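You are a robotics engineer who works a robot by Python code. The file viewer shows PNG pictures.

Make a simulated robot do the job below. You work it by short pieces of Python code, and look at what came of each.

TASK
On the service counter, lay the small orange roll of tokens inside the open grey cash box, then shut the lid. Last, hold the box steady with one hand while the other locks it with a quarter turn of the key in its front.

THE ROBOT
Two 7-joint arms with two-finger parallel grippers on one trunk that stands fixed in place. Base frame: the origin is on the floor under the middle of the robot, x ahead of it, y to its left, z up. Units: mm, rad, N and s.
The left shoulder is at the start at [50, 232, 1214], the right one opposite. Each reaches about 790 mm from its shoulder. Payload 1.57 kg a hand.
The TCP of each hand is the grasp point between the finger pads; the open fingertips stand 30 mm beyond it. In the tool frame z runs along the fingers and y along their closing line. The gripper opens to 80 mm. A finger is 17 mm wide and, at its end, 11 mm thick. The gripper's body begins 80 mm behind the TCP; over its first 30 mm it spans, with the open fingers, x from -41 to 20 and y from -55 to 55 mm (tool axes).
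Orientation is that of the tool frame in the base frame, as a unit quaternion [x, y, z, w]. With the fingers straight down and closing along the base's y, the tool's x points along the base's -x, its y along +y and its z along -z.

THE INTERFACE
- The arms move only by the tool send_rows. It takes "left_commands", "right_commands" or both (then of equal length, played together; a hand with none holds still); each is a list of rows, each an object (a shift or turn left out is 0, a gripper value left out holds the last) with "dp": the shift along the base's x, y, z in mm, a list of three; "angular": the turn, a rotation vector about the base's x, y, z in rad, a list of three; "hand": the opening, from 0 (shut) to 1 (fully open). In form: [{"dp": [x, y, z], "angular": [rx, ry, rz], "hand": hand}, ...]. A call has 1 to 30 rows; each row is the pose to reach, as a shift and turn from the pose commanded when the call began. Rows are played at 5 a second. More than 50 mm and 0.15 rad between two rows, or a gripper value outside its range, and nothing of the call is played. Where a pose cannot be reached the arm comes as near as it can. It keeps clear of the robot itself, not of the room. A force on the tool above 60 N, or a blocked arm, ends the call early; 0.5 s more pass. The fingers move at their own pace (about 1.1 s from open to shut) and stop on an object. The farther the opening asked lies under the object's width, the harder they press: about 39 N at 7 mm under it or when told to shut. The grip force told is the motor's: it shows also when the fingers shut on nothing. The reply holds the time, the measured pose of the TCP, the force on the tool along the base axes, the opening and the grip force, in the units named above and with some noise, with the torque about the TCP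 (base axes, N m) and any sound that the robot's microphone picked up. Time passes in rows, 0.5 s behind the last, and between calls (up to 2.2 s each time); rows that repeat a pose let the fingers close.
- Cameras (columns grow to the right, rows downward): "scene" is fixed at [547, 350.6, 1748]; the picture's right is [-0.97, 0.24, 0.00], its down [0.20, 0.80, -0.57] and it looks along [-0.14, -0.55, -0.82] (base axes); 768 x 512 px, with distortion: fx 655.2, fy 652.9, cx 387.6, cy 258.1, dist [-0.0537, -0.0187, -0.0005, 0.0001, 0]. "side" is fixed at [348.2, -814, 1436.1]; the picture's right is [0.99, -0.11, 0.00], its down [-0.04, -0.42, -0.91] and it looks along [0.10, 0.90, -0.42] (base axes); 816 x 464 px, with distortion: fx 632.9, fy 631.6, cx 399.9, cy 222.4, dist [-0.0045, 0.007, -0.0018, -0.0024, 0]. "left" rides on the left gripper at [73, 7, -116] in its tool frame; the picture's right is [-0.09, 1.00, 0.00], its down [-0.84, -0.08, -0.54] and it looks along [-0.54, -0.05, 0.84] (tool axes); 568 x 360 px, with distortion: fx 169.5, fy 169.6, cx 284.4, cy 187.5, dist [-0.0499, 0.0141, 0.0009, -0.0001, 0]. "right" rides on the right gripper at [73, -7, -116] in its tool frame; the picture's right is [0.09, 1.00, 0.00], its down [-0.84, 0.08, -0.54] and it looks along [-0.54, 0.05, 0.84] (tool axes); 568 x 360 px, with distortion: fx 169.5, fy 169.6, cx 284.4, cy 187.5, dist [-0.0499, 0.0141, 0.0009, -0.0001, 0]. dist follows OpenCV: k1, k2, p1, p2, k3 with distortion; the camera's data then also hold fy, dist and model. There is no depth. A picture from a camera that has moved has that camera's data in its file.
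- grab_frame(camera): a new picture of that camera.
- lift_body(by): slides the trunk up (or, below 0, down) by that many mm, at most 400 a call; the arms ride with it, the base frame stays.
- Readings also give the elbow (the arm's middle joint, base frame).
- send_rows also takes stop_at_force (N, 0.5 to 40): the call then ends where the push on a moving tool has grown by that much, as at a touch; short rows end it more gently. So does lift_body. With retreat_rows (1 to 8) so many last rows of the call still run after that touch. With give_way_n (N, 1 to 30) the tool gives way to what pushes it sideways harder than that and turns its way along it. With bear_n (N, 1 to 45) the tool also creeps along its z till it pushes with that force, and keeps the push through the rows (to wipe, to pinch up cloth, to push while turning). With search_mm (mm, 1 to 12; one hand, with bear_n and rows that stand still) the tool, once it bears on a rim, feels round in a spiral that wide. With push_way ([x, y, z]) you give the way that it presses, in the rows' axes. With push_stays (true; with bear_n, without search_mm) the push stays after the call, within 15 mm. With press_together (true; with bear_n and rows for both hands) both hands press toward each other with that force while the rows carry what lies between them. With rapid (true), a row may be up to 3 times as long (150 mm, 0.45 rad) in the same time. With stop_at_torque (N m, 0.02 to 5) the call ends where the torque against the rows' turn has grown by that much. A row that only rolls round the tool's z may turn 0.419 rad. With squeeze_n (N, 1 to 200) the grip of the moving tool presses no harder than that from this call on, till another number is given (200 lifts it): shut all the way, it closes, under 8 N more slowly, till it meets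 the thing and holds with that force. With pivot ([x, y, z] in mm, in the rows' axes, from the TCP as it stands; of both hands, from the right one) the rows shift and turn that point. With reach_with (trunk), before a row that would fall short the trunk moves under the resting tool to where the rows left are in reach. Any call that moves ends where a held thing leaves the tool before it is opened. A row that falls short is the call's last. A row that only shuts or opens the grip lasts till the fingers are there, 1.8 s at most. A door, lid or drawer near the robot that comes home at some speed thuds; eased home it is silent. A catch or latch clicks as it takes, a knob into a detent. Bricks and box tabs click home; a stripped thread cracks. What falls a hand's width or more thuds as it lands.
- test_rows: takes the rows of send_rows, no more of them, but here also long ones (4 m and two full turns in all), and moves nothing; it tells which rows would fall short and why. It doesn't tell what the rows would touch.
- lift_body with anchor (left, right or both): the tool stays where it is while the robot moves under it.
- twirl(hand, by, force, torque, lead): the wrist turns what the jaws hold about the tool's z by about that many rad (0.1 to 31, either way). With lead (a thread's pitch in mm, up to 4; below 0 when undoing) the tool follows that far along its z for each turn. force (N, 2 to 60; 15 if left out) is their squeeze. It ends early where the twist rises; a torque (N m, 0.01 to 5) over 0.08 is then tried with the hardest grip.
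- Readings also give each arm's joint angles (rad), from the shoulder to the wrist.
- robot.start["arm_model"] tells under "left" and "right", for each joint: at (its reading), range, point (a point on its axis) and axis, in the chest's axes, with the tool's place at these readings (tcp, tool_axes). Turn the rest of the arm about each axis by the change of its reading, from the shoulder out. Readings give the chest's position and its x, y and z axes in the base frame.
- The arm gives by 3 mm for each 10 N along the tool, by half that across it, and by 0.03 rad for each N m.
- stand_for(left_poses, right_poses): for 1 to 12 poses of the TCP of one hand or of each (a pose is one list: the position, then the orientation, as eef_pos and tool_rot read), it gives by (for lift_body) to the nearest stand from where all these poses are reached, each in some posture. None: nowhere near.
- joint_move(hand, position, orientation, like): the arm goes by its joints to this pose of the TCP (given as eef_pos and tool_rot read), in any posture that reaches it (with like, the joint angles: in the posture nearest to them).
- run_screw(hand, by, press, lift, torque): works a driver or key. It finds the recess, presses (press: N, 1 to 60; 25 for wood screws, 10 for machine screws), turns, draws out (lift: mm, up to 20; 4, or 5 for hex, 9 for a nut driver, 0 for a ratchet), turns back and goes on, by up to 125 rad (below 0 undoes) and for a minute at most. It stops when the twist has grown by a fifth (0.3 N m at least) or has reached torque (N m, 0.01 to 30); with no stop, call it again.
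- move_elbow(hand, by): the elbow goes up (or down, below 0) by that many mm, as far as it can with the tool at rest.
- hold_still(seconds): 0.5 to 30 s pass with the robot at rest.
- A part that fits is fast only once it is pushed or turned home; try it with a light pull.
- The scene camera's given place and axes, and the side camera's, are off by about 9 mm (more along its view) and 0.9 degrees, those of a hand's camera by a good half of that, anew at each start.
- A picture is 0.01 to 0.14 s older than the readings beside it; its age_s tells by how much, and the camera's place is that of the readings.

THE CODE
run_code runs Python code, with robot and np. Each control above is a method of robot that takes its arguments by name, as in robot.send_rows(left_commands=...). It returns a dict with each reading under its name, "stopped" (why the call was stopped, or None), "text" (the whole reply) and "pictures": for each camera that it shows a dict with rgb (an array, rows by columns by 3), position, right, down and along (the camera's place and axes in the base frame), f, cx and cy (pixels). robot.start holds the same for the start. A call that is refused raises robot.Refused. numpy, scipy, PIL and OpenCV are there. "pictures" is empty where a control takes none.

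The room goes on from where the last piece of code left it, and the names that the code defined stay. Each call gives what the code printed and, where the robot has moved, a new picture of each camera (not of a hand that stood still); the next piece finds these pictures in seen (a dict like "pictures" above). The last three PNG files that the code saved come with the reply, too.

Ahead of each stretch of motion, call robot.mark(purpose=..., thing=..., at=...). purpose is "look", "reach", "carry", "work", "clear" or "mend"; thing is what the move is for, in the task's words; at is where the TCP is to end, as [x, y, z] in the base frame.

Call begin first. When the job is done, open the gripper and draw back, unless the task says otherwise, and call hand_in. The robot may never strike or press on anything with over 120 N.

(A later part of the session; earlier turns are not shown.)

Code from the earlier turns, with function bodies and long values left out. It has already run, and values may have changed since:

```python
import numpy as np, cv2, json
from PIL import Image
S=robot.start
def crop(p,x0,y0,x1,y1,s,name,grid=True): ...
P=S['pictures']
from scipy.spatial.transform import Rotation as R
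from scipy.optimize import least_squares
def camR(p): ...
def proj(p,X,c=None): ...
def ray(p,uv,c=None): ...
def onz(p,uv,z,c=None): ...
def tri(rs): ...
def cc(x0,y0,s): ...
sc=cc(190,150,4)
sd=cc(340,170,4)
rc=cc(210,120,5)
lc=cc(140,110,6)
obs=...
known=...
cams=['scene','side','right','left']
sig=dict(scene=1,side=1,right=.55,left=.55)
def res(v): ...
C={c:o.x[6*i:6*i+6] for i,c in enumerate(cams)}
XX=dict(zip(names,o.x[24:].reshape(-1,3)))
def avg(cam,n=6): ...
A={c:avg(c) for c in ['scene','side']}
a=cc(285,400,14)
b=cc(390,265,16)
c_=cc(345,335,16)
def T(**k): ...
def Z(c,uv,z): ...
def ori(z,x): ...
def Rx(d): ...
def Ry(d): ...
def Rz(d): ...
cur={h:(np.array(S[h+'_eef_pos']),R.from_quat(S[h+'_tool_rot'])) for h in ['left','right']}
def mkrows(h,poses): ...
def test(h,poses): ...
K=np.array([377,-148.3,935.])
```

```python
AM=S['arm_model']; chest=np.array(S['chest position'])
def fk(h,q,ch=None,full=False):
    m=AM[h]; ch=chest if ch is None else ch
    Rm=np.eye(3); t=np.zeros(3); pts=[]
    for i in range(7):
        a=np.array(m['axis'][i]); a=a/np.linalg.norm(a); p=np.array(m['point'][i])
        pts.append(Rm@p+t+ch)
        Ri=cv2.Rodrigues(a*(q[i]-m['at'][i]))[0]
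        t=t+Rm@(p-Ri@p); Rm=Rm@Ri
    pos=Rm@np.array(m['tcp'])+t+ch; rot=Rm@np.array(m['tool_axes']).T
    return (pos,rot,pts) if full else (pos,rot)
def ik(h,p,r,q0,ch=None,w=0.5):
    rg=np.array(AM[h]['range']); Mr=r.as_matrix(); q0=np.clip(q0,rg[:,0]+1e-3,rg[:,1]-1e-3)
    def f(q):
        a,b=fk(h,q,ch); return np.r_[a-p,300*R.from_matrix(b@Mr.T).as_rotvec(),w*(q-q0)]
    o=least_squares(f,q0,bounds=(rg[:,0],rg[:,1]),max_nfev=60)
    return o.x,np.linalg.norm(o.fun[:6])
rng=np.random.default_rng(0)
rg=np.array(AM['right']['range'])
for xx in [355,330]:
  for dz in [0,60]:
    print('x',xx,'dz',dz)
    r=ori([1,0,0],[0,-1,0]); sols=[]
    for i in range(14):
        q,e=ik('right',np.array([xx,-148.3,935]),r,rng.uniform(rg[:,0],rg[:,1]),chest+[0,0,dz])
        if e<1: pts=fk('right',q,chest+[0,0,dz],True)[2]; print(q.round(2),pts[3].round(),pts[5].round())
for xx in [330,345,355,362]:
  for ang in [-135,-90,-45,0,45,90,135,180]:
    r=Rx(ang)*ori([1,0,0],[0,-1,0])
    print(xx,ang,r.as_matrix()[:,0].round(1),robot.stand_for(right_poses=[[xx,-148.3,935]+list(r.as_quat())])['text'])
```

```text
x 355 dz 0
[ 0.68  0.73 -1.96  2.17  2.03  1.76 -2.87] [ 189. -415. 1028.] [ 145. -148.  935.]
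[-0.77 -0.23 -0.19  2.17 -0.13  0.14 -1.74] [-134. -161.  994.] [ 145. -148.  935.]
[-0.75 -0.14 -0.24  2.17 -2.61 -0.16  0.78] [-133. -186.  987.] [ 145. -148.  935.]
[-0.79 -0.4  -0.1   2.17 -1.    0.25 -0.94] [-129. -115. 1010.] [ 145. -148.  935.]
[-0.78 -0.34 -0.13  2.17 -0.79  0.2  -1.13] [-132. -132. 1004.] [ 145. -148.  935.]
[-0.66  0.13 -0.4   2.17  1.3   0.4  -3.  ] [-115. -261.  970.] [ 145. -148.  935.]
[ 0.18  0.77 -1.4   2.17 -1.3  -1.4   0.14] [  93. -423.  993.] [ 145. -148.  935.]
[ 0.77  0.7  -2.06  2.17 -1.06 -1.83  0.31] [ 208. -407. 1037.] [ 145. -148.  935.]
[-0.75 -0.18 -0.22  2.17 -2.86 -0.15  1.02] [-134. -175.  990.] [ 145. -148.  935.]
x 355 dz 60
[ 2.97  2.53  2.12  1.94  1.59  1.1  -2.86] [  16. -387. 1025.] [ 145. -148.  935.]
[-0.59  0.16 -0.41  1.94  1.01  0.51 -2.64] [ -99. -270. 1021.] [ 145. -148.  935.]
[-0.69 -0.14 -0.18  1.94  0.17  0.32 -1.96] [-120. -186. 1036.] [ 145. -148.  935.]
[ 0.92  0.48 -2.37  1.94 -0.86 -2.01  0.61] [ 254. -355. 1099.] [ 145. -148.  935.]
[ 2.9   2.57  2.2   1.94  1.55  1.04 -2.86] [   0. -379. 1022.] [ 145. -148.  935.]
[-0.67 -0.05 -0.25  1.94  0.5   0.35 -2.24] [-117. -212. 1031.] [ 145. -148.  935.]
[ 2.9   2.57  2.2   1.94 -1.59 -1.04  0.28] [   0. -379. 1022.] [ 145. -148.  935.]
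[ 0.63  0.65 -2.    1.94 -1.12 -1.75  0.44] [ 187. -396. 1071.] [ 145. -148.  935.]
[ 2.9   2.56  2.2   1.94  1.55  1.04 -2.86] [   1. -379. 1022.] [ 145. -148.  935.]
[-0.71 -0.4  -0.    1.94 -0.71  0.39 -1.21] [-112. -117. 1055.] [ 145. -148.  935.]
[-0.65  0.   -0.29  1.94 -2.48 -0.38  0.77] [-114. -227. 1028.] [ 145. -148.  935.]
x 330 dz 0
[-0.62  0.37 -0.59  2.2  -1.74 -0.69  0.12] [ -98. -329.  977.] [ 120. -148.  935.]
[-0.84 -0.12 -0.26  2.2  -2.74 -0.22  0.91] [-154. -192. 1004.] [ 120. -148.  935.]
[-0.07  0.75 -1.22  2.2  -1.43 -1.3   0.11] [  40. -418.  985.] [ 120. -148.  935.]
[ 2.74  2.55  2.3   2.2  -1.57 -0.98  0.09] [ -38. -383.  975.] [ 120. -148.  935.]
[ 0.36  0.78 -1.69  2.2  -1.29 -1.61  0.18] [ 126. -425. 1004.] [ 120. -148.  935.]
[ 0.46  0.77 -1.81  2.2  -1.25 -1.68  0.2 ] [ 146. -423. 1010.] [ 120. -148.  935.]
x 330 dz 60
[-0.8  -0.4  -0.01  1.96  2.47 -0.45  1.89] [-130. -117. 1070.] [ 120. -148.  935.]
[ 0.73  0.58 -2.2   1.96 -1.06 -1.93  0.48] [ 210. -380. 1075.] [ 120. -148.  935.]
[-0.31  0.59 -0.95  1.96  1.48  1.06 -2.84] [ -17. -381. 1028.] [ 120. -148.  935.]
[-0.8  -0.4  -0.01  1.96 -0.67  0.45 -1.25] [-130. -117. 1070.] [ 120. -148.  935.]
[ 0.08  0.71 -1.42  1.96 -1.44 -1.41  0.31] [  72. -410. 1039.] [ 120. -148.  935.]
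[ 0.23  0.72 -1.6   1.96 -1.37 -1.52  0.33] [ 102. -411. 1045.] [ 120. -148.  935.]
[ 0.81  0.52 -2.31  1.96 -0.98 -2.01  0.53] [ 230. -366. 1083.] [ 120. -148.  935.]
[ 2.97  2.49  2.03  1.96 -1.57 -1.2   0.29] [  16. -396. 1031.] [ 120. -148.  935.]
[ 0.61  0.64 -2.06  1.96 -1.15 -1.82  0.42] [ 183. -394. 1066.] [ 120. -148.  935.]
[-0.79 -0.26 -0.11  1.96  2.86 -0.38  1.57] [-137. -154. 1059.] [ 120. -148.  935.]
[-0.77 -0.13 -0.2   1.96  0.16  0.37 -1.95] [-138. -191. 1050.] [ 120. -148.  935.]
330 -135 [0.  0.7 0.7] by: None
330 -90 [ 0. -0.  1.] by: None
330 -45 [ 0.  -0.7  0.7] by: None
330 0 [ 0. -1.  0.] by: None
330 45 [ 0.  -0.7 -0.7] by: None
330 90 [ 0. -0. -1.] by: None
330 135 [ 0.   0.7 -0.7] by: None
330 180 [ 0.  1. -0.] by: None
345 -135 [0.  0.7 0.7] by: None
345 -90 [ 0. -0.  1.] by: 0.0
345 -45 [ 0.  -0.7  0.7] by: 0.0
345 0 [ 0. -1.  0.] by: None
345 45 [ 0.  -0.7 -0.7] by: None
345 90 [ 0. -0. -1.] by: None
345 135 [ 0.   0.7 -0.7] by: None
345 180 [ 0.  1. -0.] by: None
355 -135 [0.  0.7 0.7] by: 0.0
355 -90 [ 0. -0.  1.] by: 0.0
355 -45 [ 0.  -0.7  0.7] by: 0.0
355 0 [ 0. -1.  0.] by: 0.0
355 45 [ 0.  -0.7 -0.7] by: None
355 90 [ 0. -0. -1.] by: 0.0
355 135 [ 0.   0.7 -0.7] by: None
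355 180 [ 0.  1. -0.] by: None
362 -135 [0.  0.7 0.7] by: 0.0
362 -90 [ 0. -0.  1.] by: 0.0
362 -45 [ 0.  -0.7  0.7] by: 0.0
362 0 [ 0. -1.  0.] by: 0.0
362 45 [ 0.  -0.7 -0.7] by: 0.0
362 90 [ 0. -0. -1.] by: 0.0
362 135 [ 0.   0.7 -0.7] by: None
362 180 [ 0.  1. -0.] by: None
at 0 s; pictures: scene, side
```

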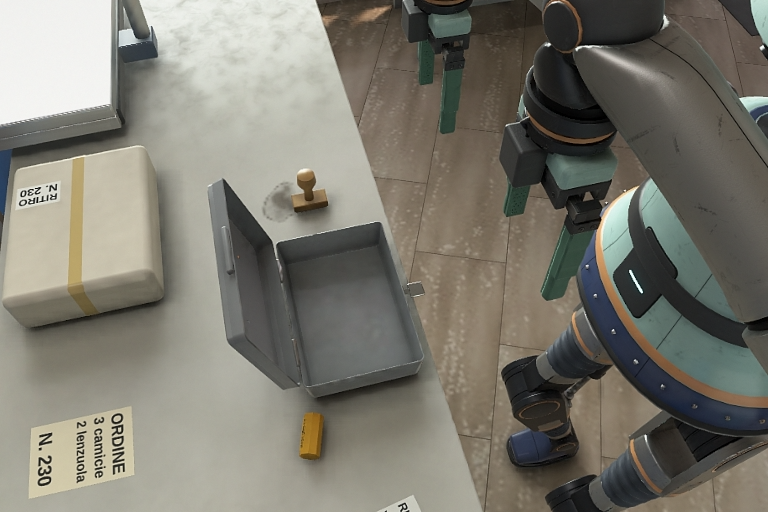

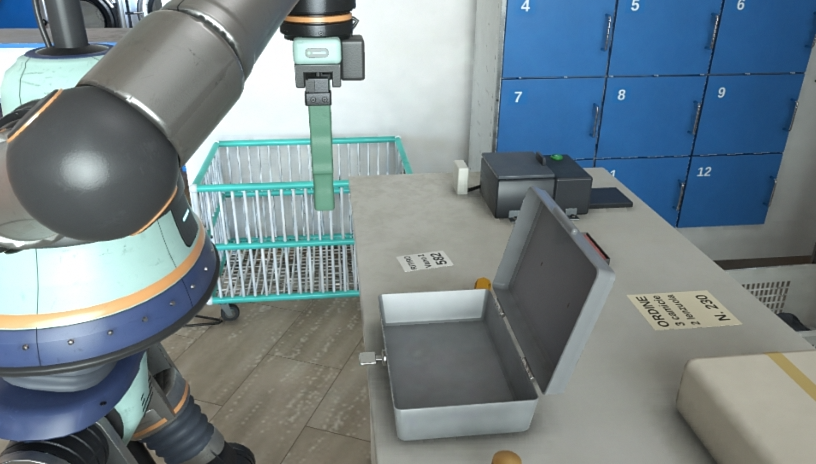

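```python
def keypose(al,turn,sx=-1,back=20,pitch=0):
    r=Rx(turn)*Rz(al)*ori([1,0,0],[0,sx,0])
    return K-back*r.apply([0,0,1]),r
def sf(h,poses):
    return robot.stand_for(**{h+'_poses':[[float(v) for v in list(p[0])+list(p[1].as_quat())] for p in poses]})['by']
for sx in [-1,1]:
  for al in [0,10,20,30,45,60]:
    print(sx,al,[sf('right',[keypose(al,t,sx)]) for t in [-90,-60,-30,0,30,60,90]],'back',[sf('right',[keypose(al,t,sx,48)]) for t in [-90,0,90]])
Image.fromarray(cv2.resize(A['side']['rgb'],None,fx=2,fy=2,interpolation=cv2.INTER_CUBIC)).save('a.png')
for X in [[145,-148,935],[0,0,1213],[0,0,1000],[0,0,900],[150,0,1000],[0,-150,1000]]: print(X,proj(P['side'],X,C['side'])*2,proj(P['scene'],X,C['scene']))
```

```text
-1 0 [0.0, 0.0, 0.0, 0.0, 0.0, None, 0.0] back [None, None, None]
-1 10 [None, None, None, 0.0, 0.0, 0.0, 0.0] back [None, 0.0, None]
-1 20 [None, None, 0.0, 0.0, 0.0, 0.0, 0.0] back [None, 0.0, None]
-1 30 [None, 0.0, 0.0, 0.0, 0.0, 0.0, 0.0] back [None, 0.0, 0.0]
-1 45 [0.0, -300.0, 0.0, 0.0, 0.0, 0.0, -100.0] back [-300.0, 0.0, -100.0]
-1 60 [0.0, 0.0, 0.0, 0.0, 0.0, -100.0, -100.0] back [0.0, 0.0, -100.0]
1 0 [0.0, 0.0, None, None, 0.0, 0.0, 0.0] back [None, None, None]
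1 10 [None, None, None, 0.0, 0.0, 0.0, 0.0] back [None, 0.0, None]
1 20 [None, None, 0.0, 0.0, 0.0, 0.0, 0.0] back [None, 0.0, 0.0]
1 30 [None, 0.0, 0.0, 0.0, 0.0, 0.0, 0.0] back [None, 0.0, 0.0]
1 45 [0.0, -300.0, 0.0, 0.0, 0.0, 0.0, -100.0] back [-300.0, 0.0, -100.0]
1 60 [0.0, 0.0, 0.0, 0.0, 0.0, -100.0, -100.0] back [0.0, 0.0, -100.0]
[145, -148, 935] [[362.511 739.69 ]] [[561.705 257.264]]
[0, 0, 1213] [[106.699 247.956]] [[786.742 191.253]]
[0, 0, 1000] [[178.06  545.178]] [[711.7   293.545]]
[0, 0, 900] [[206.668 664.62 ]] [[685.054 329.192]]
[150, 0, 1000] [[399.36  534.293]] [[612.423 317.711]]
[0, -150, 1000] [[ 92.135 669.264]] [[660.067 211.324]]
at 0 s; pictures: scene, side, a.png
```

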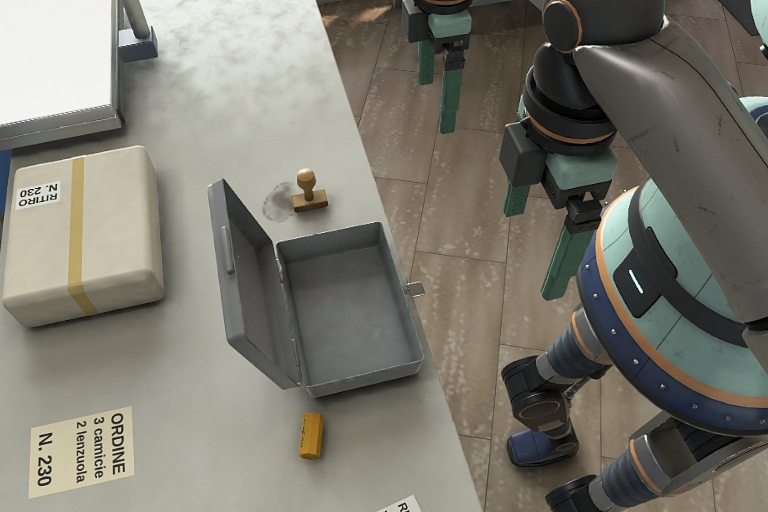

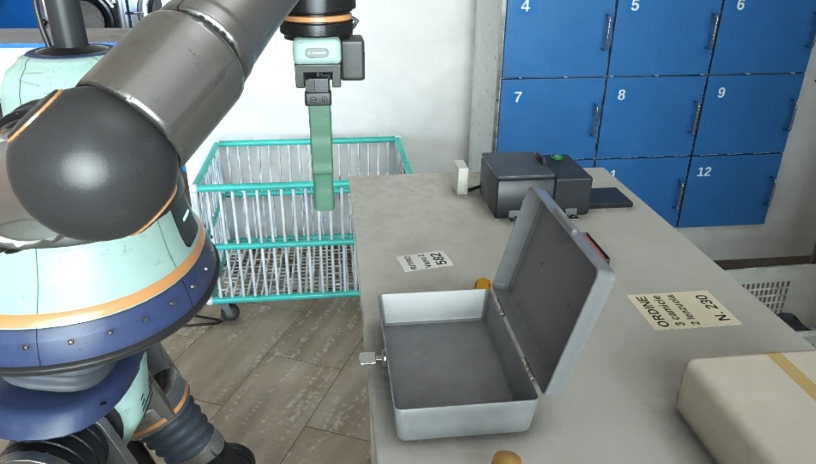

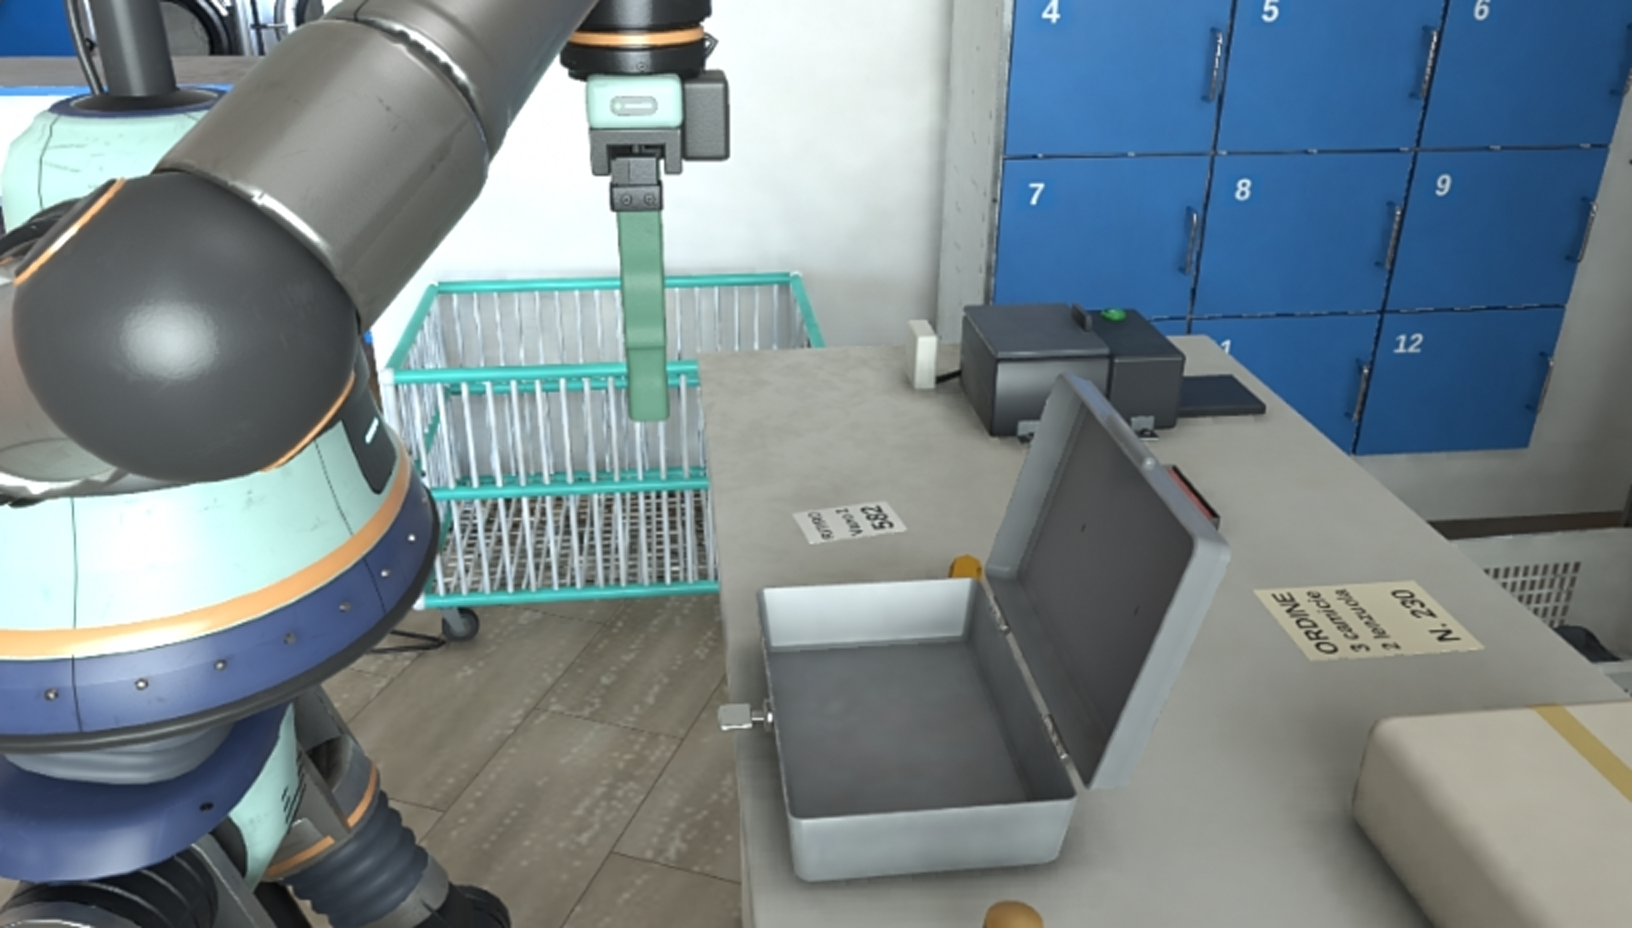

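```python
from scipy.interpolate import PchipInterpolator, CubicSpline
from scipy.spatial.transform import Slerp, RotationSpline
def path(h,wps,step=38,astep=0.115,g0=None,n=None,start=None):
    p0,r0=cur[h] if start is None else start
    ps=np.array([p0]+[np.array(w[0],float) for w in wps]); rs=R.concatenate([r0]+[w[1] for w in wps])
    gs=[grip[h] if g0 is None else g0]
    for w in wps: gs.append(w[2] if len(w)>2 and w[2] is not None else gs[-1])
    L=[max(np.linalg.norm(ps[i+1]-ps[i])/step,(rs[i+1]*rs[i].inv()).magnitude()/astep,0.05) for i in range(len(wps))]
    s=np.r_[0,np.cumsum(L)]
    if n is None: n=int(np.ceil(s[-1]))+2
    v=np.ones(n); 
    if n>=5: v[0]=v[-1]=0.33; v[1]=v[-2]=0.7
    elif n>=3: v[0]=v[-1]=0.6
    u=np.minimum(np.cumsum(v)/v.sum()*s[-1],s[-1])
    pp=PchipInterpolator(s,ps)(u); rr=Slerp(s,rs)(u); gg=np.interp(u,s,gs)
    return [(pp[i],rr[i],gg[i]) for i in range(n)]
grip=dict(left=1.,right=1.)
def track(h,poses,q0):
    q=np.array(q0,float); out=[]
    for p in poses:
        q,e=ik(h,p[0],p[1],q); out.append((q,e))
    return out
roll=np.array([568,26,914.]); ax=np.array([15.7,52.7,0]); ax/=np.linalg.norm(ax)
ln=np.radians(25)
rG=ori(-ax*np.sin(ln)+[0,0,-np.cos(ln)],-ax)
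zG=rG.apply([0,0,1])
tipG=roll+zG*(7/np.cos(ln)); pG=tipG-30*zG; print(pG)
pre=pG-65*zG
W=path('left',[(pG-150*zG+[-35,0,10],Slerp([0,1],R.concatenate([cur['left'][1],rG]))(0.9),0.75),(pre,rG,0.7)])
print(len(W),test('left',W+[(pG,rG),(pG+[0,0,90],rG),([480,-110,1020],rG),([480,-110,937],rG)]))
for q,e in track('left',W+[(pG,rG)],S['left_joint angles'])[::3]: print(q.round(2),round(e,1))
def down(t): return Ry(-t)*ori([0,0,-1],[0,1,0])
RW=[([560,-174,1190],down(22)),([615,-174,1125],down(22)),([540,-174,1140],down(28)),([440,-174,1080],down(38)),([405,-174,990],down(45)),([380,-174,990],down(45)),keypose(30,0,1,55),keypose(30,0,1)]
print(test('right',RW+[keypose(30,t,1) for t in [30,60,90]]+[keypose(30,90,1,55)]))
print(test('right',RW+[keypose(30,t,1) for t in [-30,-60,-90]]))
for q,e in track('right',path('right',RW+[keypose(30,t,1) for t in [30,60,90]]),S['right_joint angles'])[::3]: print(q.round(2),round(e,1),fk('right',q,None,True)[2][3].round())
```

```text
[570.688  35.023 934.189]
16 every row is in reach
[ 2.36  0.32 -1.54  1.39 -0.83  1.93 -1.88] 0.0
[ 2.24  0.35 -1.65  1.28 -0.89  1.86 -1.8 ] 0.0
[ 2.09  0.35 -1.74  1.15 -0.91  1.74 -1.69] 0.0
[ 1.92  0.34 -1.8   1.01 -0.91  1.6  -1.56] 0.0
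[ 1.75  0.29 -1.84  0.85 -0.9   1.45 -1.46] 0.0
[ 1.6   0.16 -1.85  0.65 -0.9   1.37 -1.46] 0.0
right hand would fall short: row 6, 7, 8, 9, 10, 11, 12 (row 6: joint 4 at its end (1 is at the shoulder); short by 16.0 mm and 0.0 rad; another posture of the arm reaches the last pose; with reach_with the robot looks for a place from which the rows are in reach)
right hand would fall short: row 6, 7, 8, 9, 10, 11 (row 6: joint 4 at its end (1 is at the shoulder); short by 16.0 mm and 0.0 rad; the last pose is in reach with the trunk moved by -350.0 mm; with reach_with the robot looks for a place from which the rows are in reach)
[ 2.11  0.93 -1.4   1.9  -1.03  2.   -1.99] 0.0 [ 212. -457. 1314.]
[ 2.11  0.89 -1.44  1.85 -1.1   1.9  -1.72] 0.0 [ 221. -447. 1320.]
[ 2.1   0.82 -1.49  1.78 -1.2   1.79 -1.45] 0.0 [ 234. -434. 1324.]
[ 2.08  0.74 -1.55  1.68 -1.32  1.68 -1.18] 0.0 [ 251. -417. 1326.]
[ 2.04  0.65 -1.61  1.54 -1.44  1.58 -0.92] 0.0 [ 270. -394. 1325.]
[ 1.95  0.53 -1.67  1.32 -1.55  1.47 -0.78] 0.0 [ 296. -363. 1310.]
[ 1.93  0.63 -1.7   1.57 -1.66  1.38 -0.62] 0.0 [ 284. -390. 1298.]
[ 1.92  0.87 -1.75  2.22 -1.96  1.37 -0.17] 0.0 [ 243. -445. 1280.]
[ 1.63  0.89 -1.97  2.46 -2.62  1.41  0.19] 0.0 [ 249. -449. 1217.]
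[ 1.96  0.37 -2.57  2.51 -2.86  1.46  0.89] 50.2 [ 314. -329. 1303.]
[ 1.72 -0.05 -2.57  2.51 -2.86  2.01  1.15] 109.0 [ 342. -206. 1242.]
[ 1.83 -0.21 -2.57  2.51 -2.86  2.01  1.19] 176.7 [ 330. -161. 1272.]
[ 1.88 -0.24 -2.57  2.46 -2.86  2.01  1.42] 184.2 [ 324. -151. 1285.]
[ 1.87 -0.24 -2.57  2.37 -2.86  2.01  1.73] 204.1 [ 326. -153. 1282.]
[ 1.82 -0.21 -2.57  2.24 -2.86  2.01  2.05] 216.8 [ 331. -161. 1268.]
[ 1.73 -0.17 -2.57  2.08 -2.86  2.01  2.37] 220.4 [ 337. -173. 1242.]
[ 1.61 -0.14 -2.57  1.9  -2.86  2.01  2.67] 214.2 [ 340. -181. 1209.]
at 0 s; pictures: scene, side
```

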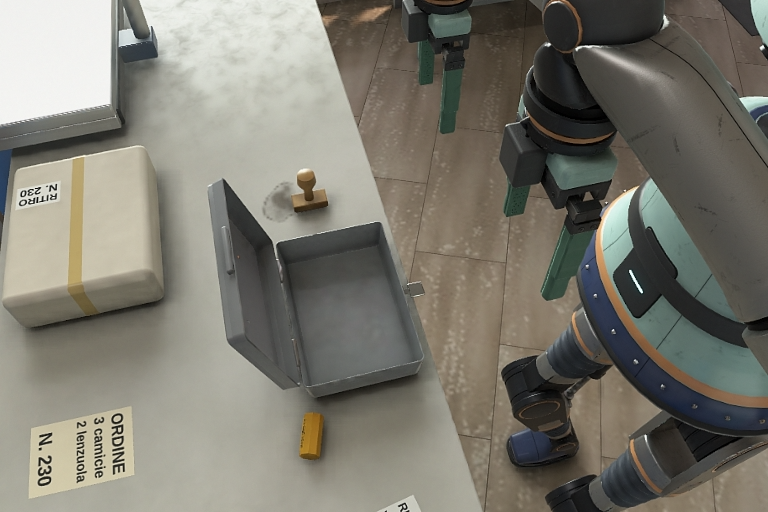

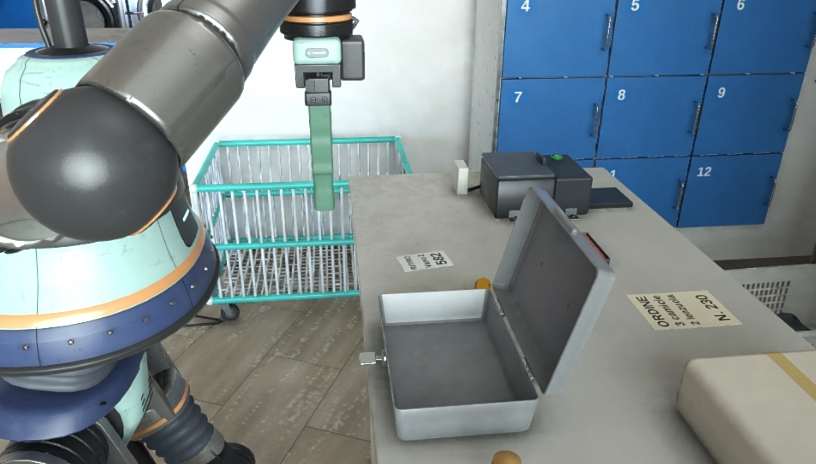

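```python
last={}
def upd(r):
    global last,chest
    last=r
    if 'chest position' in r: chest=np.array(r['chest position'])
def meas(h,r=None):
    r=r or last; return np.array(r[h+'_eef_pos']),R.from_quat(r[h+'_tool_rot'])
def go(left=None,right=None,**kw):
    a={}
    if left: a['left_commands']=mkrows('left',left)
    if right: a['right_commands']=mkrows('right',right)
    r=robot.send_rows(**a,**kw); upd(r)
    for h,w in (('left',left),('right',right)):
        if w:
            cur[h]=meas(h) if r['stopped'] else (np.array(w[-1][0],float),w[-1][1])
            if len(w[-1])>2 and w[-1][2] is not None: grip[h]=w[-1][2]
    print(r['text']); return r
def mark(p,t,at): robot.mark(purpose=p,thing=t,at=[float(round(v,1)) for v in at])
mark('reach','orange roll of tokens',pG)
r=go(left=W); print(pre)
```

```text
time: 3.8
left_eef_pos: [578.0, 59.7, 992.8]
left_tool_rot: [-0.584, 0.782, -0.127, -0.174]
left_wrist_force: [-0.6, 0.0, -0.1]
left_torque: [-0.02, 0.01, 0.02]
left_finger_gap: 55.9
left_grasp_force: 0.0
left_joint angles: [1.623, 0.147, -1.916, 0.654, -0.833, 1.347, -1.468]
left_elbow: [345.4, 255.0, 1219.8]
right_eef_pos: [336.6, -236.6, 1234.9]
right_tool_rot: [0.0, 1.0, 0.001, 0.0]
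right_wrist_force: [0.0, -0.4, 0.2]
right_torque: [0.02, -0.01, 0.02]
right_finger_gap: 80.1
right_grasp_force: 0.1
right_joint angles: [2.103, 0.939, -1.391, 1.911, -1.026, 2.009, -2.014]
right_elbow: [210.1, -458.3, 1314.5]
left joints allow a turn about the tool's z of: [1.571, -4.538]
trunk travel left (down, up): [-383.0, 60.0]
chest position: [0.7, 0.6, 1215.1]
chest axes: [[1.0, 0.0, 0.0001], [0.0, 1.0, -0.0001], [-0.0001, 0.0001, 1.0]]
[578.531  61.349 993.099]
at 4 s; pictures: scene, left, side
```

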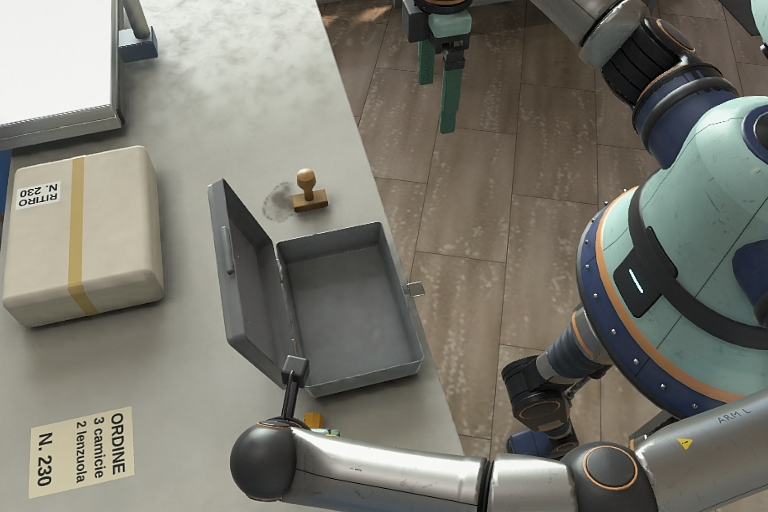

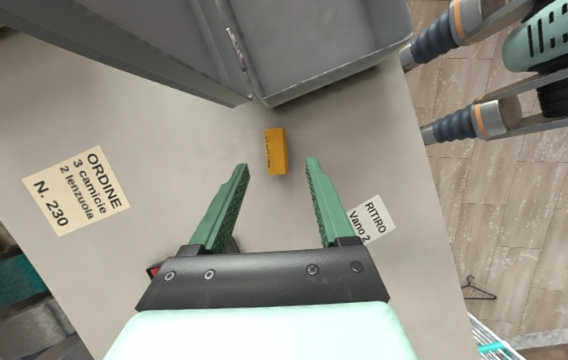

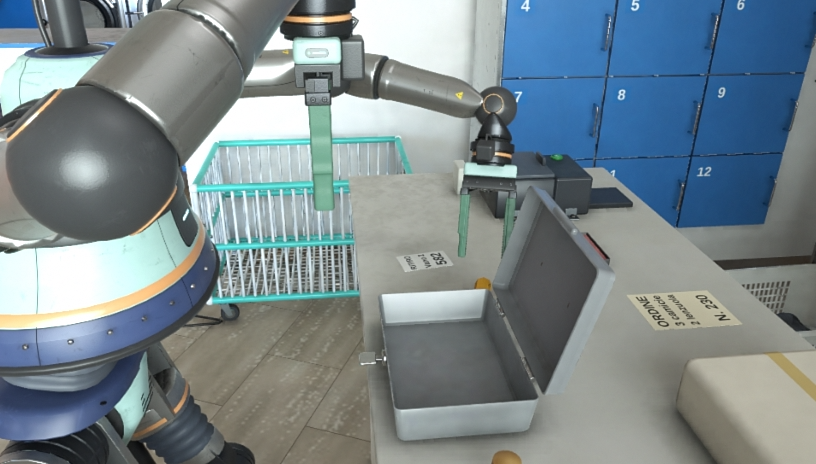

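```python
def overlay(p,c,segs,x0,y0,x1,y1,s,name):
    crop(p,x0,y0,x1,y1,s,name); im=np.array(Image.open(name))
    for sg in segs:
        sg=np.array(sg,float)
        if sg.ndim==1:
            u=(proj(p,sg,c)[0]-[x0,y0]+.5)*s; cv2.circle(im,tuple(int(v) for v in u),3,(255,0,255),1); continue
        pts=np.vstack([np.linspace(sg[i],sg[i+1],10) for i in range(len(sg)-1)])
        u=(proj(p,pts,c)-[x0,y0]+.5)*s
        cv2.polylines(im,[np.clip(u,-5000,5000).astype(np.int32)],False,(255,0,0),1)
    Image.fromarray(im).save(name)
def tips(h,r=None):
    p,rr=meas(h,r); g=(r or last)[h+'_finger_gap']/2
    return [[p+rr.apply([x,s*y,30]) for x,y in [(8.5,g),(8.5,g+11),(-8.5,g+11),(-8.5,g),(8.5,g)]] for s in (1,-1)]
L1=avg('left'); S1=avg('side'); last1=dict(last)
rim=[XX[k] for k in ['FR','FL','BL','BR','FR']]
pe=np.array([ax[1],-ax[0],0])
ro=[roll+ax*a_*27.5+pe*b_*13.5 for a_,b_ in [(1,1),(1,-1),(-1,-1),(-1,1),(1,1)]]
overlay(L1,C['left'],[rim,ro,[[400,-26,901],[565,-26,901]]]+tips('left')+[XX[k] for k in XX if k[0] in 'po'],200,10,430,250,5,'a.png')
overlay(S1,C['side'],[rim,ro]+tips('left'),430,170,540,300,8,'b.png')
print(L1['position'],proj(P['scene'],L1['position'],C['scene']),proj(L1,[XX[k] for k in ['o1','o2','o3','o4']],C['left']))
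```

```text
[ 566.9   44.2 1128.8] [[294.718 378.678]] [[133.474 204.36 ]
 [ 59.386 234.115]
 [ 21.917 173.572]
 [102.36  140.688]]
at 4 s; pictures: a.png, b.png
```

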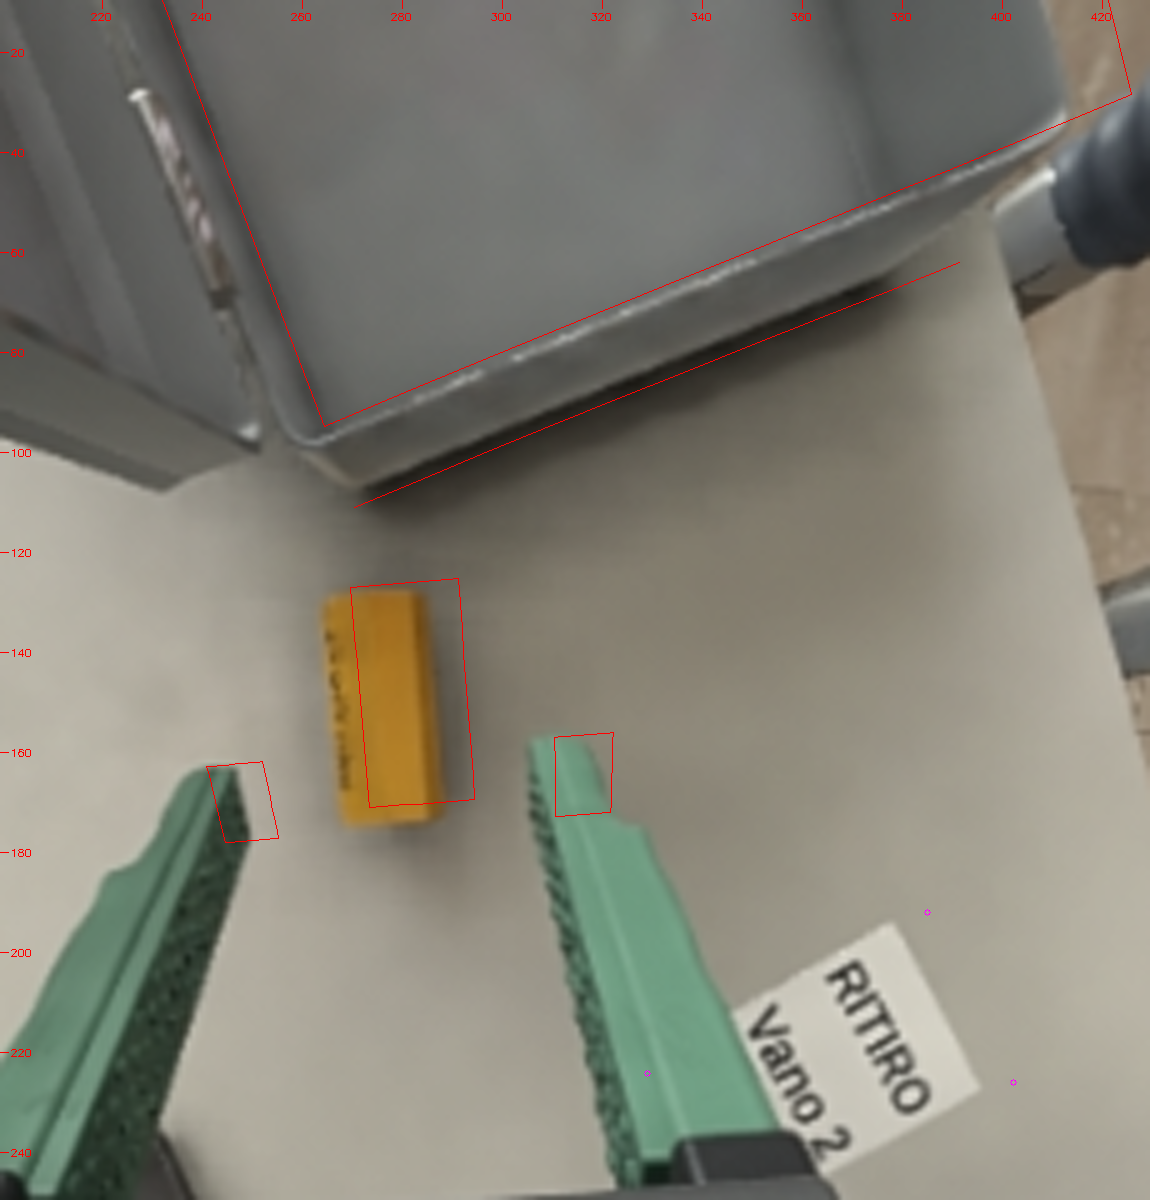

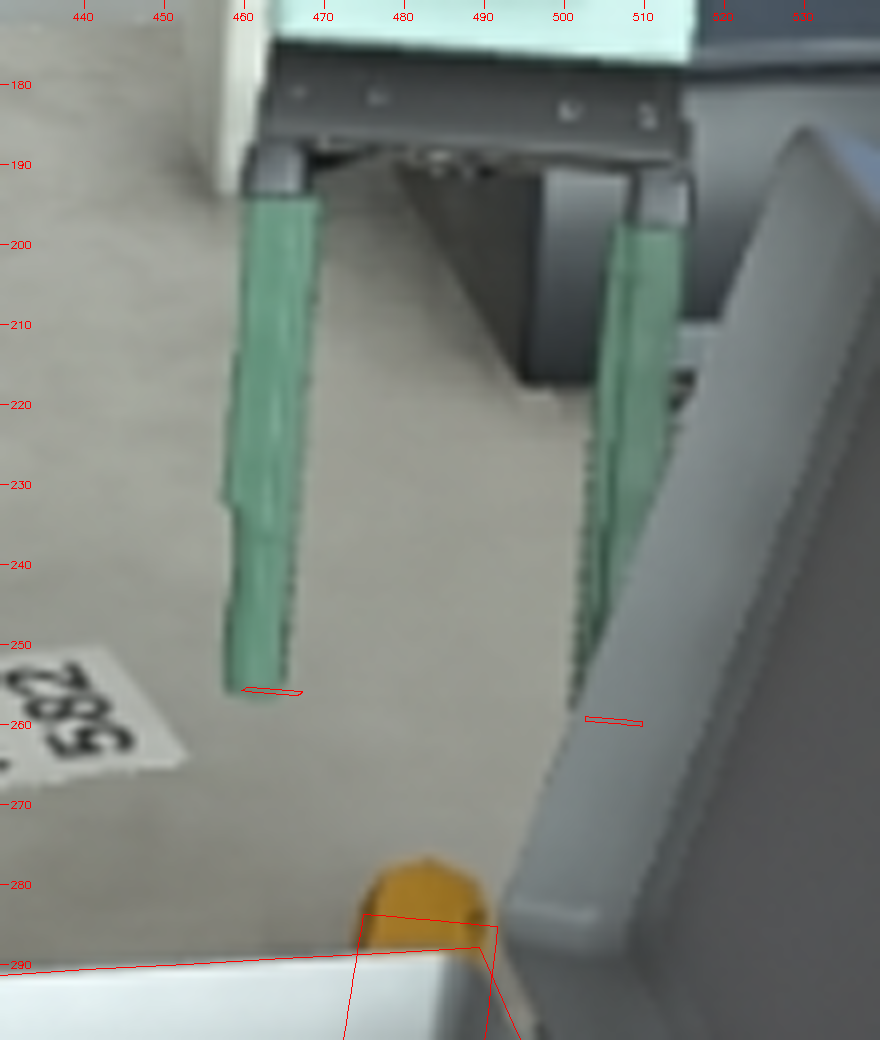

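```python
l1=cc(200,10,5); s1=cc(430,170,8)
V=dict(scene=(P['scene'],'scene'),side=(P['side'],'side'),right=(P['right'],'right'),left=(P['left'],'left'),L1=(L1,'left'))
obs['BL']['L1']=l1(294,452); obs['FL']['L1']=l1(1070,122)
obs['p4']['L1']=l1(892,922); obs['p1']['L1']=l1(981,1087)
obs['o1']['L1']=(130.5,205.5); obs['o2']['L1']=(57,236.5); obs['o3']['L1']=(21,178); obs['o4']['L1']=(99.5,145)
obs['o3'].pop('scene')
obs['rA']=dict(scene=a(346,790),left=lc(886,412),side=s1(422,918))
obs['rB']=dict(scene=a(407,228),left=lc(795,398))
obs['rC']=dict(scene=a(376,509),left=lc(840,405),L1=l1(381,710))
def tp(h,r,x,y,z=30): p,rr=meas(h,r); return p+rr.apply([x,y,z])
known+=[('L1',l1(236,767),tp('left',last1,8.5,-28)),('L1',l1(529,738),tp('left',last1,8.5,28)),('L1',l1(250,840),tp('left',last1,-8.5,-28)),('L1',l1(529,818),tp('left',last1,-8.5,28)),
('left',lc(570,325),tp('left',S,8.5,-40)),('left',lc(1070,281),tp('left',S,8.5,40)),
('right',rc(165,195),tp('right',S,8.5,-40)),('right',rc(617,231),tp('right',S,8.5,40)),('right',rc(171,272),tp('right',S,-8.5,-40)),('right',rc(595,305),tp('right',S,-8.5,40)),
('side',s1(285,697),tp('left',last1,0,28)),('side',s1(570,712),tp('left',last1,0,-28))]
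def bundle():
    global C,XX
    names=list(obs); vs=[v for v in V if V[v][1] in ('left','right')]
    X0=np.array([tri([ray(V[c][0],uv,C[V[c][1]]) for c,uv in obs[n].items()]) for n in names])
    def pr(c,x,Cc): return proj(V[c][0],x,Cc[V[c][1]])[0]
    def res(v):
        Cc={c:v[6*i:6*i+6] for i,c in enumerate(cams)}; X=v[24:].reshape(-1,3); r=[]
        for n,x in zip(names,X):
            for c,uv in obs[n].items(): r+=list((pr(c,x,Cc)-uv)/0.7)
        for c,uv,x in known: r+=list((pr(c,x,Cc)-uv)/(2.0 if c=='scene' else 1.))
        for c in cams: r+=list(Cc[c][:3]/(np.array([5,5,8])*sig[c]))+list(Cc[c][3:]/(0.009*sig[c]))
        z=np.array([x[2] for n,x in zip(names,X) if n[0] in 'po']); r+=list((z-z.mean())/.5)
        z=X[:4,2]; r+=list((z-z.mean())/.5)
        return np.array(r)
    o=least_squares(res,np.r_[np.concatenate([C[c] for c in cams]),X0.ravel()],loss='soft_l1',f_scale=2,x_scale='jac')
    C={c:o.x[6*i:6*i+6] for i,c in enumerate(cams)}; XX=dict(zip(names,o.x[24:].reshape(-1,3)))
    for n in names: print(n,XX[n].round(1),{c:(pr(c,XX[n],C)-uv).round(1).tolist() for c,uv in obs[n].items()})
    print(C); print([(c,(pr(c,X,C)-uv).round(1).tolist()) for c,uv,X in known])
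bundle()
```

```text
BR [ 567.4 -270.4  951.7] {'scene': [0.4, 0.4], 'side': [0.0, 0.4], 'right': [-0.0, 0.4], 'left': [0.1, 0.5]}
FR [ 402.2 -269.7  951.5] {'scene': [-0.2, 0.5], 'side': [-0.1, -0.1], 'right': [-0.2, -0.6], 'left': [-0.4, 0.8]}
FL [402.8 -24.3 951.4] {'scene': [-0.1, -0.1], 'side': [0.3, 0.5], 'right': [0.1, 0.6], 'left': [-0.8, 0.8], 'L1': [0.9, 0.3]}
BL [568.1 -23.9 951.5] {'scene': [1.3, 0.4], 'side': [0.1, -0.1], 'left': [-0.5, 0.1], 'L1': [-0.7, -0.0]}
LR [ 615.  -267.9 1116.2] {'scene': [-0.1, -0.2], 'side': [-0.1, 0.2], 'right': [0.3, 0.2]}
LL [ 615.7  -26.5 1114.4] {'scene': [0.2, 0.4], 'side': [0.2, -0.2], 'left': [-1.1, -0.0]}
key [ 379.4 -147.7  932.8] {'scene': [0.3, -0.2], 'side': [0.5, 0.1], 'right': [0.3, -0.1], 'left': [-0.0, -0.2]}
p1 [450.4 189.9 897.9] {'side': [-0.0, 0.1], 'right': [-0.1, -0.1], 'left': [-0.5, -0.2], 'L1': [-0.0, 0.3]}
p2 [540.1 208.5 897.8] {'side': [-0.1, -0.5], 'right': [-0.5, -0.0]}
p3 [548.7 150.2 897.9] {'side': [0.0, 0.3], 'right': [0.1, -0.1], 'left': [0.2, 0.2]}
p4 [460.4 133.7 897.8] {'side': [-0.3, 0.2], 'right': [0.5, -0.0], 'left': [0.1, -0.1], 'scene': [-0.8, -0.3], 'L1': [0.3, 0.2]}
o1 [810.3  19.4 897.7] {'scene': [-0.2, -0.4], 'side': [-0.7, 0.3], 'left': [-0.4, 0.2], 'L1': [-0.2, 0.7]}
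o2 [951.   18.7 898. ] {'scene': [-0.3, 0.1], 'side': [0.0, -0.0], 'left': [0.0, -0.0], 'L1': [0.3, -0.4]}
o3 [948.3 -81.  898.1] {'side': [0.4, 0.0], 'left': [0.1, -0.1], 'L1': [0.4, -0.0]}
o4 [809.9 -79.8 897.7] {'scene': [-0.4, 0.1], 'side': [-0.4, -0.5], 'L1': [-0.1, -0.5]}
stamp [ 500.1 -376.1  968.2] {'scene': [-0.2, -0.1], 'side': [-0.2, 0.1], 'left': [0.3, 0.3]}
rA [579.4  55.2 911.4] {'scene': [0.4, 0.1], 'left': [-0.2, -0.1], 'side': [0.6, -0.1]}
rB [564.    2.6 913.2] {'scene': [-0.0, -0.0], 'left': [0.1, -0.1]}
rC [572.4  28.1 909.9] {'scene': [-0.2, -0.1], 'left': [-0.1, -0.3], 'L1': [0.1, 0.1]}
{'scene': array([ 3.582, -8.551, -5.415, -0.005,  0.004, -0.007]), 'side': array([ 0.359,  1.061, -2.996,  0.002, -0.002,  0.001]), 'right': array([-2.44 , -0.051,  6.096,  0.001,  0.   ,  0.   ]), 'left': array([ 7.462,  1.056, -4.438,  0.007, -0.003, -0.003])}
[('scene', [0.4, -0.4]), ('scene', [-0.1, -1.7]), ('scene', [0.7, 0.3]), ('scene', [-0.6, -1.6]), ('side', [-0.0, -0.6]), ('L1', [0.2, -0.6]), ('L1', [-0.4, 0.2]), ('L1', [0.9, -0.0]), ('L1', [0.0, -0.1]), ('left', [0.7, -0.8]), ('left', [-0.3, -0.7]), ('right', [0.6, -0.9]), ('right', [-0.8, -0.6]), ('right', [0.1, 0.6]), ('right', [-0.7, 0.7]), ('side', [-0.1, -1.0]), ('side', [-0.3, 0.2])]
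at 4 s; pictures: none, as the robot has not moved
```

```python
roll=np.array([571.,28.5,912.])
pG=roll+zG*(6/np.cos(ln))-30*zG
mark('reach','orange roll of tokens',pG)
W=path('left',[(pG,rG,0.6)],n=5)+[(pG,rG,0.0)]
r=go(left=W,squeeze_n=20); print(pG)
```

```text
time: 6.5
left_eef_pos: [572.9, 36.2, 932.9]
left_tool_rot: [-0.584, 0.782, -0.127, -0.175]
left_wrist_force: [0.5, 0.4, -0.1]
left_torque: [0.04, -0.02, 0.03]
left_finger_gap: 26.3
left_grasp_force: 18.8
left_joint angles: [1.501, 0.061, -1.916, 0.557, -0.859, 1.278, -1.504]
left_elbow: [345.2, 231.1, 1186.6]
right_eef_pos: [336.7, -236.6, 1234.8]
right_tool_rot: [0.0, 1.0, 0.001, 0.0]
right_wrist_force: [0.0, -0.1, 0.9]
right_torque: [0.0, -0.01, -0.02]
right_finger_gap: 80.1
right_grasp_force: 0.1
right_joint angles: [2.103, 0.939, -1.391, 1.911, -1.026, 2.009, -2.014]
right_elbow: [210.1, -458.3, 1314.5]
left joints allow a turn about the tool's z of: [1.571, -4.538]
trunk travel left (down, up): [-383.0, 60.0]
chest position: [0.8, 0.6, 1215.1]
chest axes: [[1.0, 0.0, 0.0], [0.0, 1.0, 0.0], [0.0, 0.0, 1.0]]
[573.821  37.969 933.189]
at 7 s; pictures: scene, left, side
```

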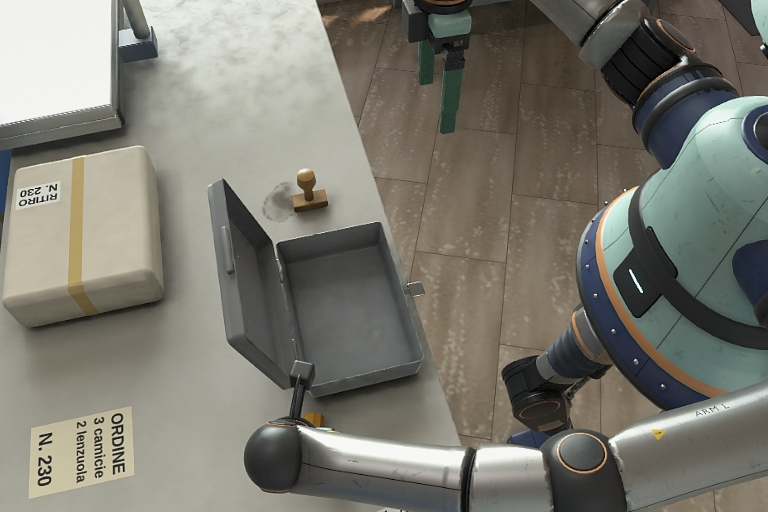

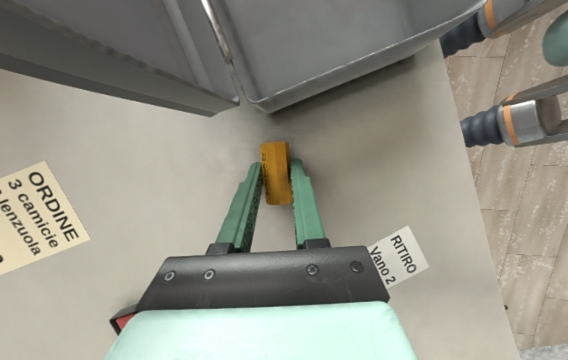

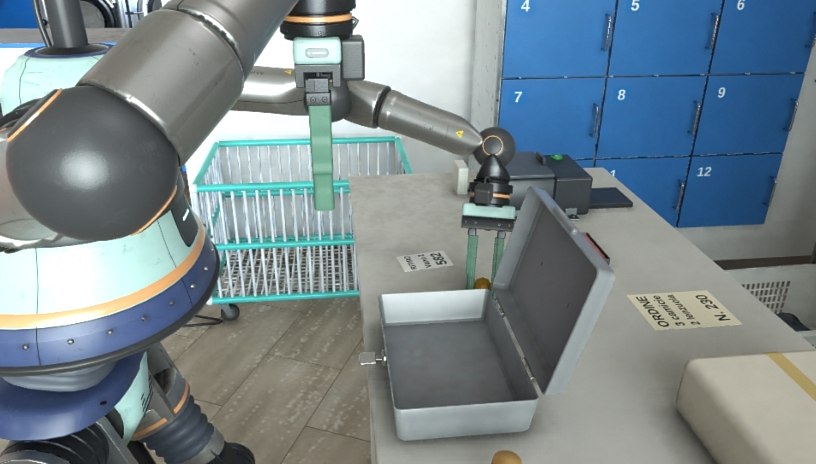

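```python
L2=avg('left',4); last2=dict(last)
def lidori(tilt,lean): return Ry(-tilt)*Rx(-lean)*ori([0,0,-1],[0,-1,0])
rP=lidori(0,25)
mid=Slerp([0,1],R.concatenate([rG,rP]))
pP=np.array([482,-118,935.])
W=path('left',[([562,40,975],rG),([505,22,1018],mid(.4)),([483,-55,1020],mid(.85)),([482,-110,990],rP),(pP+[0,0,11],rP)],step=36)
print(len(W),test('left',W))
mark('carry','orange roll of tokens',pP)
r=go(left=W)
if not r['stopped']:
    r=go(left=[(pP+[0,0,z],rP,0.) for z in (8,5,3,1,-1,-3)],stop_at_force=2.5)
```

```text
11 every row is in reach
time: 9.2
left_eef_pos: [482.6, -118.1, 943.8]
left_tool_rot: [-0.69, 0.691, -0.151, -0.153]
left_wrist_force: [-0.5, -0.7, -1.8]
left_torque: [0.03, 0.01, 0.02]
left_finger_gap: 26.2
left_grasp_force: 18.8
left_joint angles: [1.709, -0.072, -2.103, 1.127, -0.906, 0.789, -0.654]
left_elbow: [341.7, 194.6, 1242.6]
right_eef_pos: [336.9, -236.7, 1234.8]
right_tool_rot: [0.0, 1.0, 0.001, 0.0]
right_wrist_force: [-0.5, -0.2, 0.3]
right_torque: [0.0, -0.03, 0.04]
right_finger_gap: 80.1
right_grasp_force: 0.0
right_joint angles: [2.105, 0.939, -1.389, 1.909, -1.026, 2.011, -2.014]
right_elbow: [210.1, -458.3, 1314.5]
left joints allow a turn about the tool's z of: [2.443, -4.014]
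trunk travel left (down, up): [-383.0, 60.0]
chest position: [0.4, 0.0, 1214.5]
chest axes: [[1.0, 0.0, -0.0002], [0.0, 1.0, 0.0], [0.0002, 0.0, 1.0]]
time: 10.7
left_eef_pos: [481.6, -119.6, 938.1]
left_tool_rot: [-0.69, 0.691, -0.151, -0.153]
left_wrist_force: [-0.7, 0.6, -2.6]
left_torque: [0.03, -0.01, -0.03]
left_finger_gap: 26.2
left_grasp_force: 18.9
left_joint angles: [1.689, -0.077, -2.107, 1.115, -0.911, 0.784, -0.66]
left_elbow: [341.1, 192.1, 1241.7]
right_eef_pos: [336.7, -236.7, 1234.7]
right_tool_rot: [0.0, 1.0, 0.001, 0.0]
right_wrist_force: [-0.9, 0.3, -0.7]
right_torque: [0.02, -0.01, 0.03]
right_finger_gap: 80.1
right_grasp_force: 0.1
right_joint angles: [2.103, 0.939, -1.389, 1.909, -1.025, 2.011, -2.014]
right_elbow: [210.1, -458.3, 1314.5]
left joints allow a turn about the tool's z of: [2.443, -4.014]
trunk travel left (down, up): [-383.0, 60.0]
chest position: [0.2, 0.0, 1214.4]
chest axes: [[1.0, 0.0, 0.0], [0.0, 1.0, 0.0], [0.0, 0.0, 1.0]]
stopped in row 5 (left hand): the force on the tool changed by as much as was asked; the commanded pose now lies on the row's line, as far along as the tool got
at 11 s; pictures: scene, left, side
```

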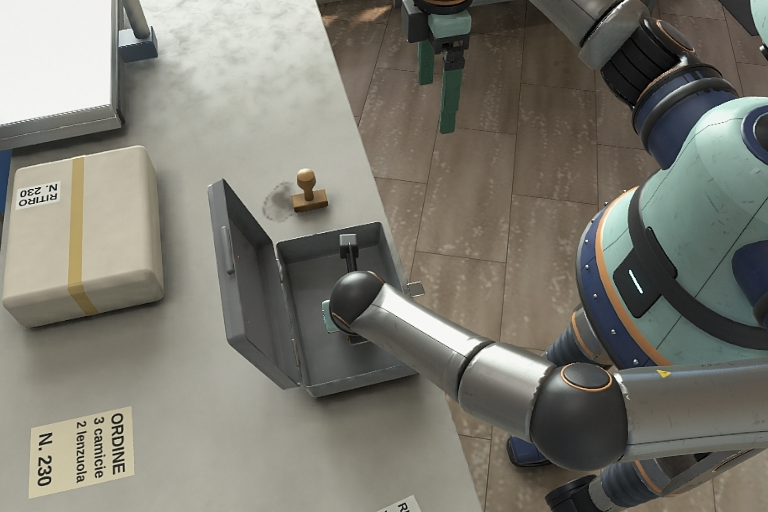

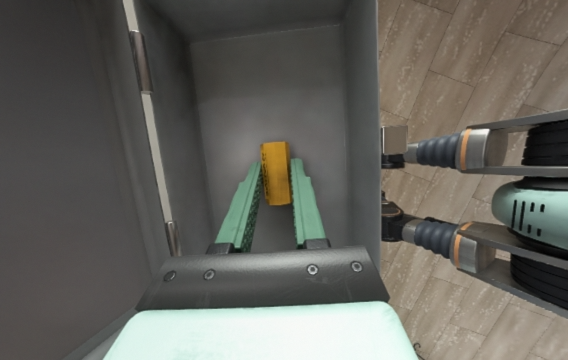

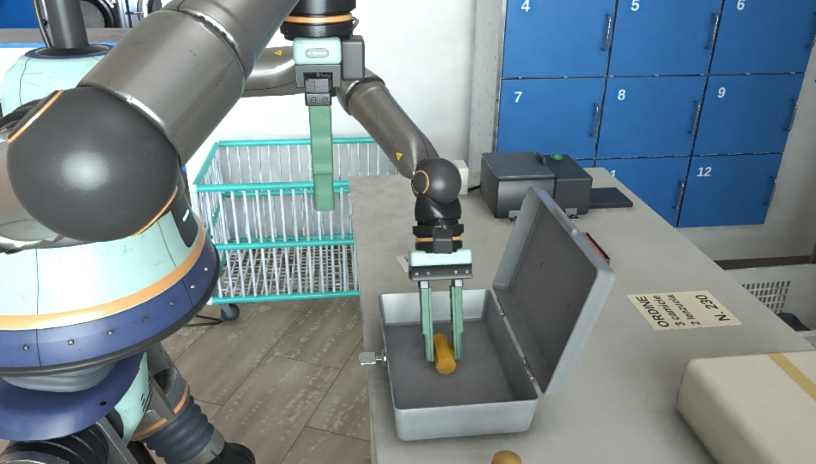

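```python
L3=avg('left',5); S3=avg('side',5); last3=dict(last)
rim=[XX[k] for k in ['FR','FL','BL','BR','FR']]
kc=[]
for s_,d_ in [((270,305),(497,440)),((495,262),(245,458)),((562,470),(225,280)),((335,515),(478,268))]:
    kc.append(T(scene=b(*s_),side=c_(*d_)))
print(kc)
overlay(L3,C['left'],[rim,kc+kc[:1]]+tips('left'),110,0,430,270,4,'a.png')
crop(L3,365,110,425,175,14,'b.png')
overlay(S3,C['side'],[rim]+tips('left'),350,270,550,420,6,'c.png')
```

```text
[array([ 389.7, -159. ,  933.1]), array([ 368.8, -158.5,  932.7]), array([ 368.7, -134.9,  932.7]), array([ 389.9, -135.5,  932.6])]
at 11 s; pictures: a.png, b.png, c.png
```

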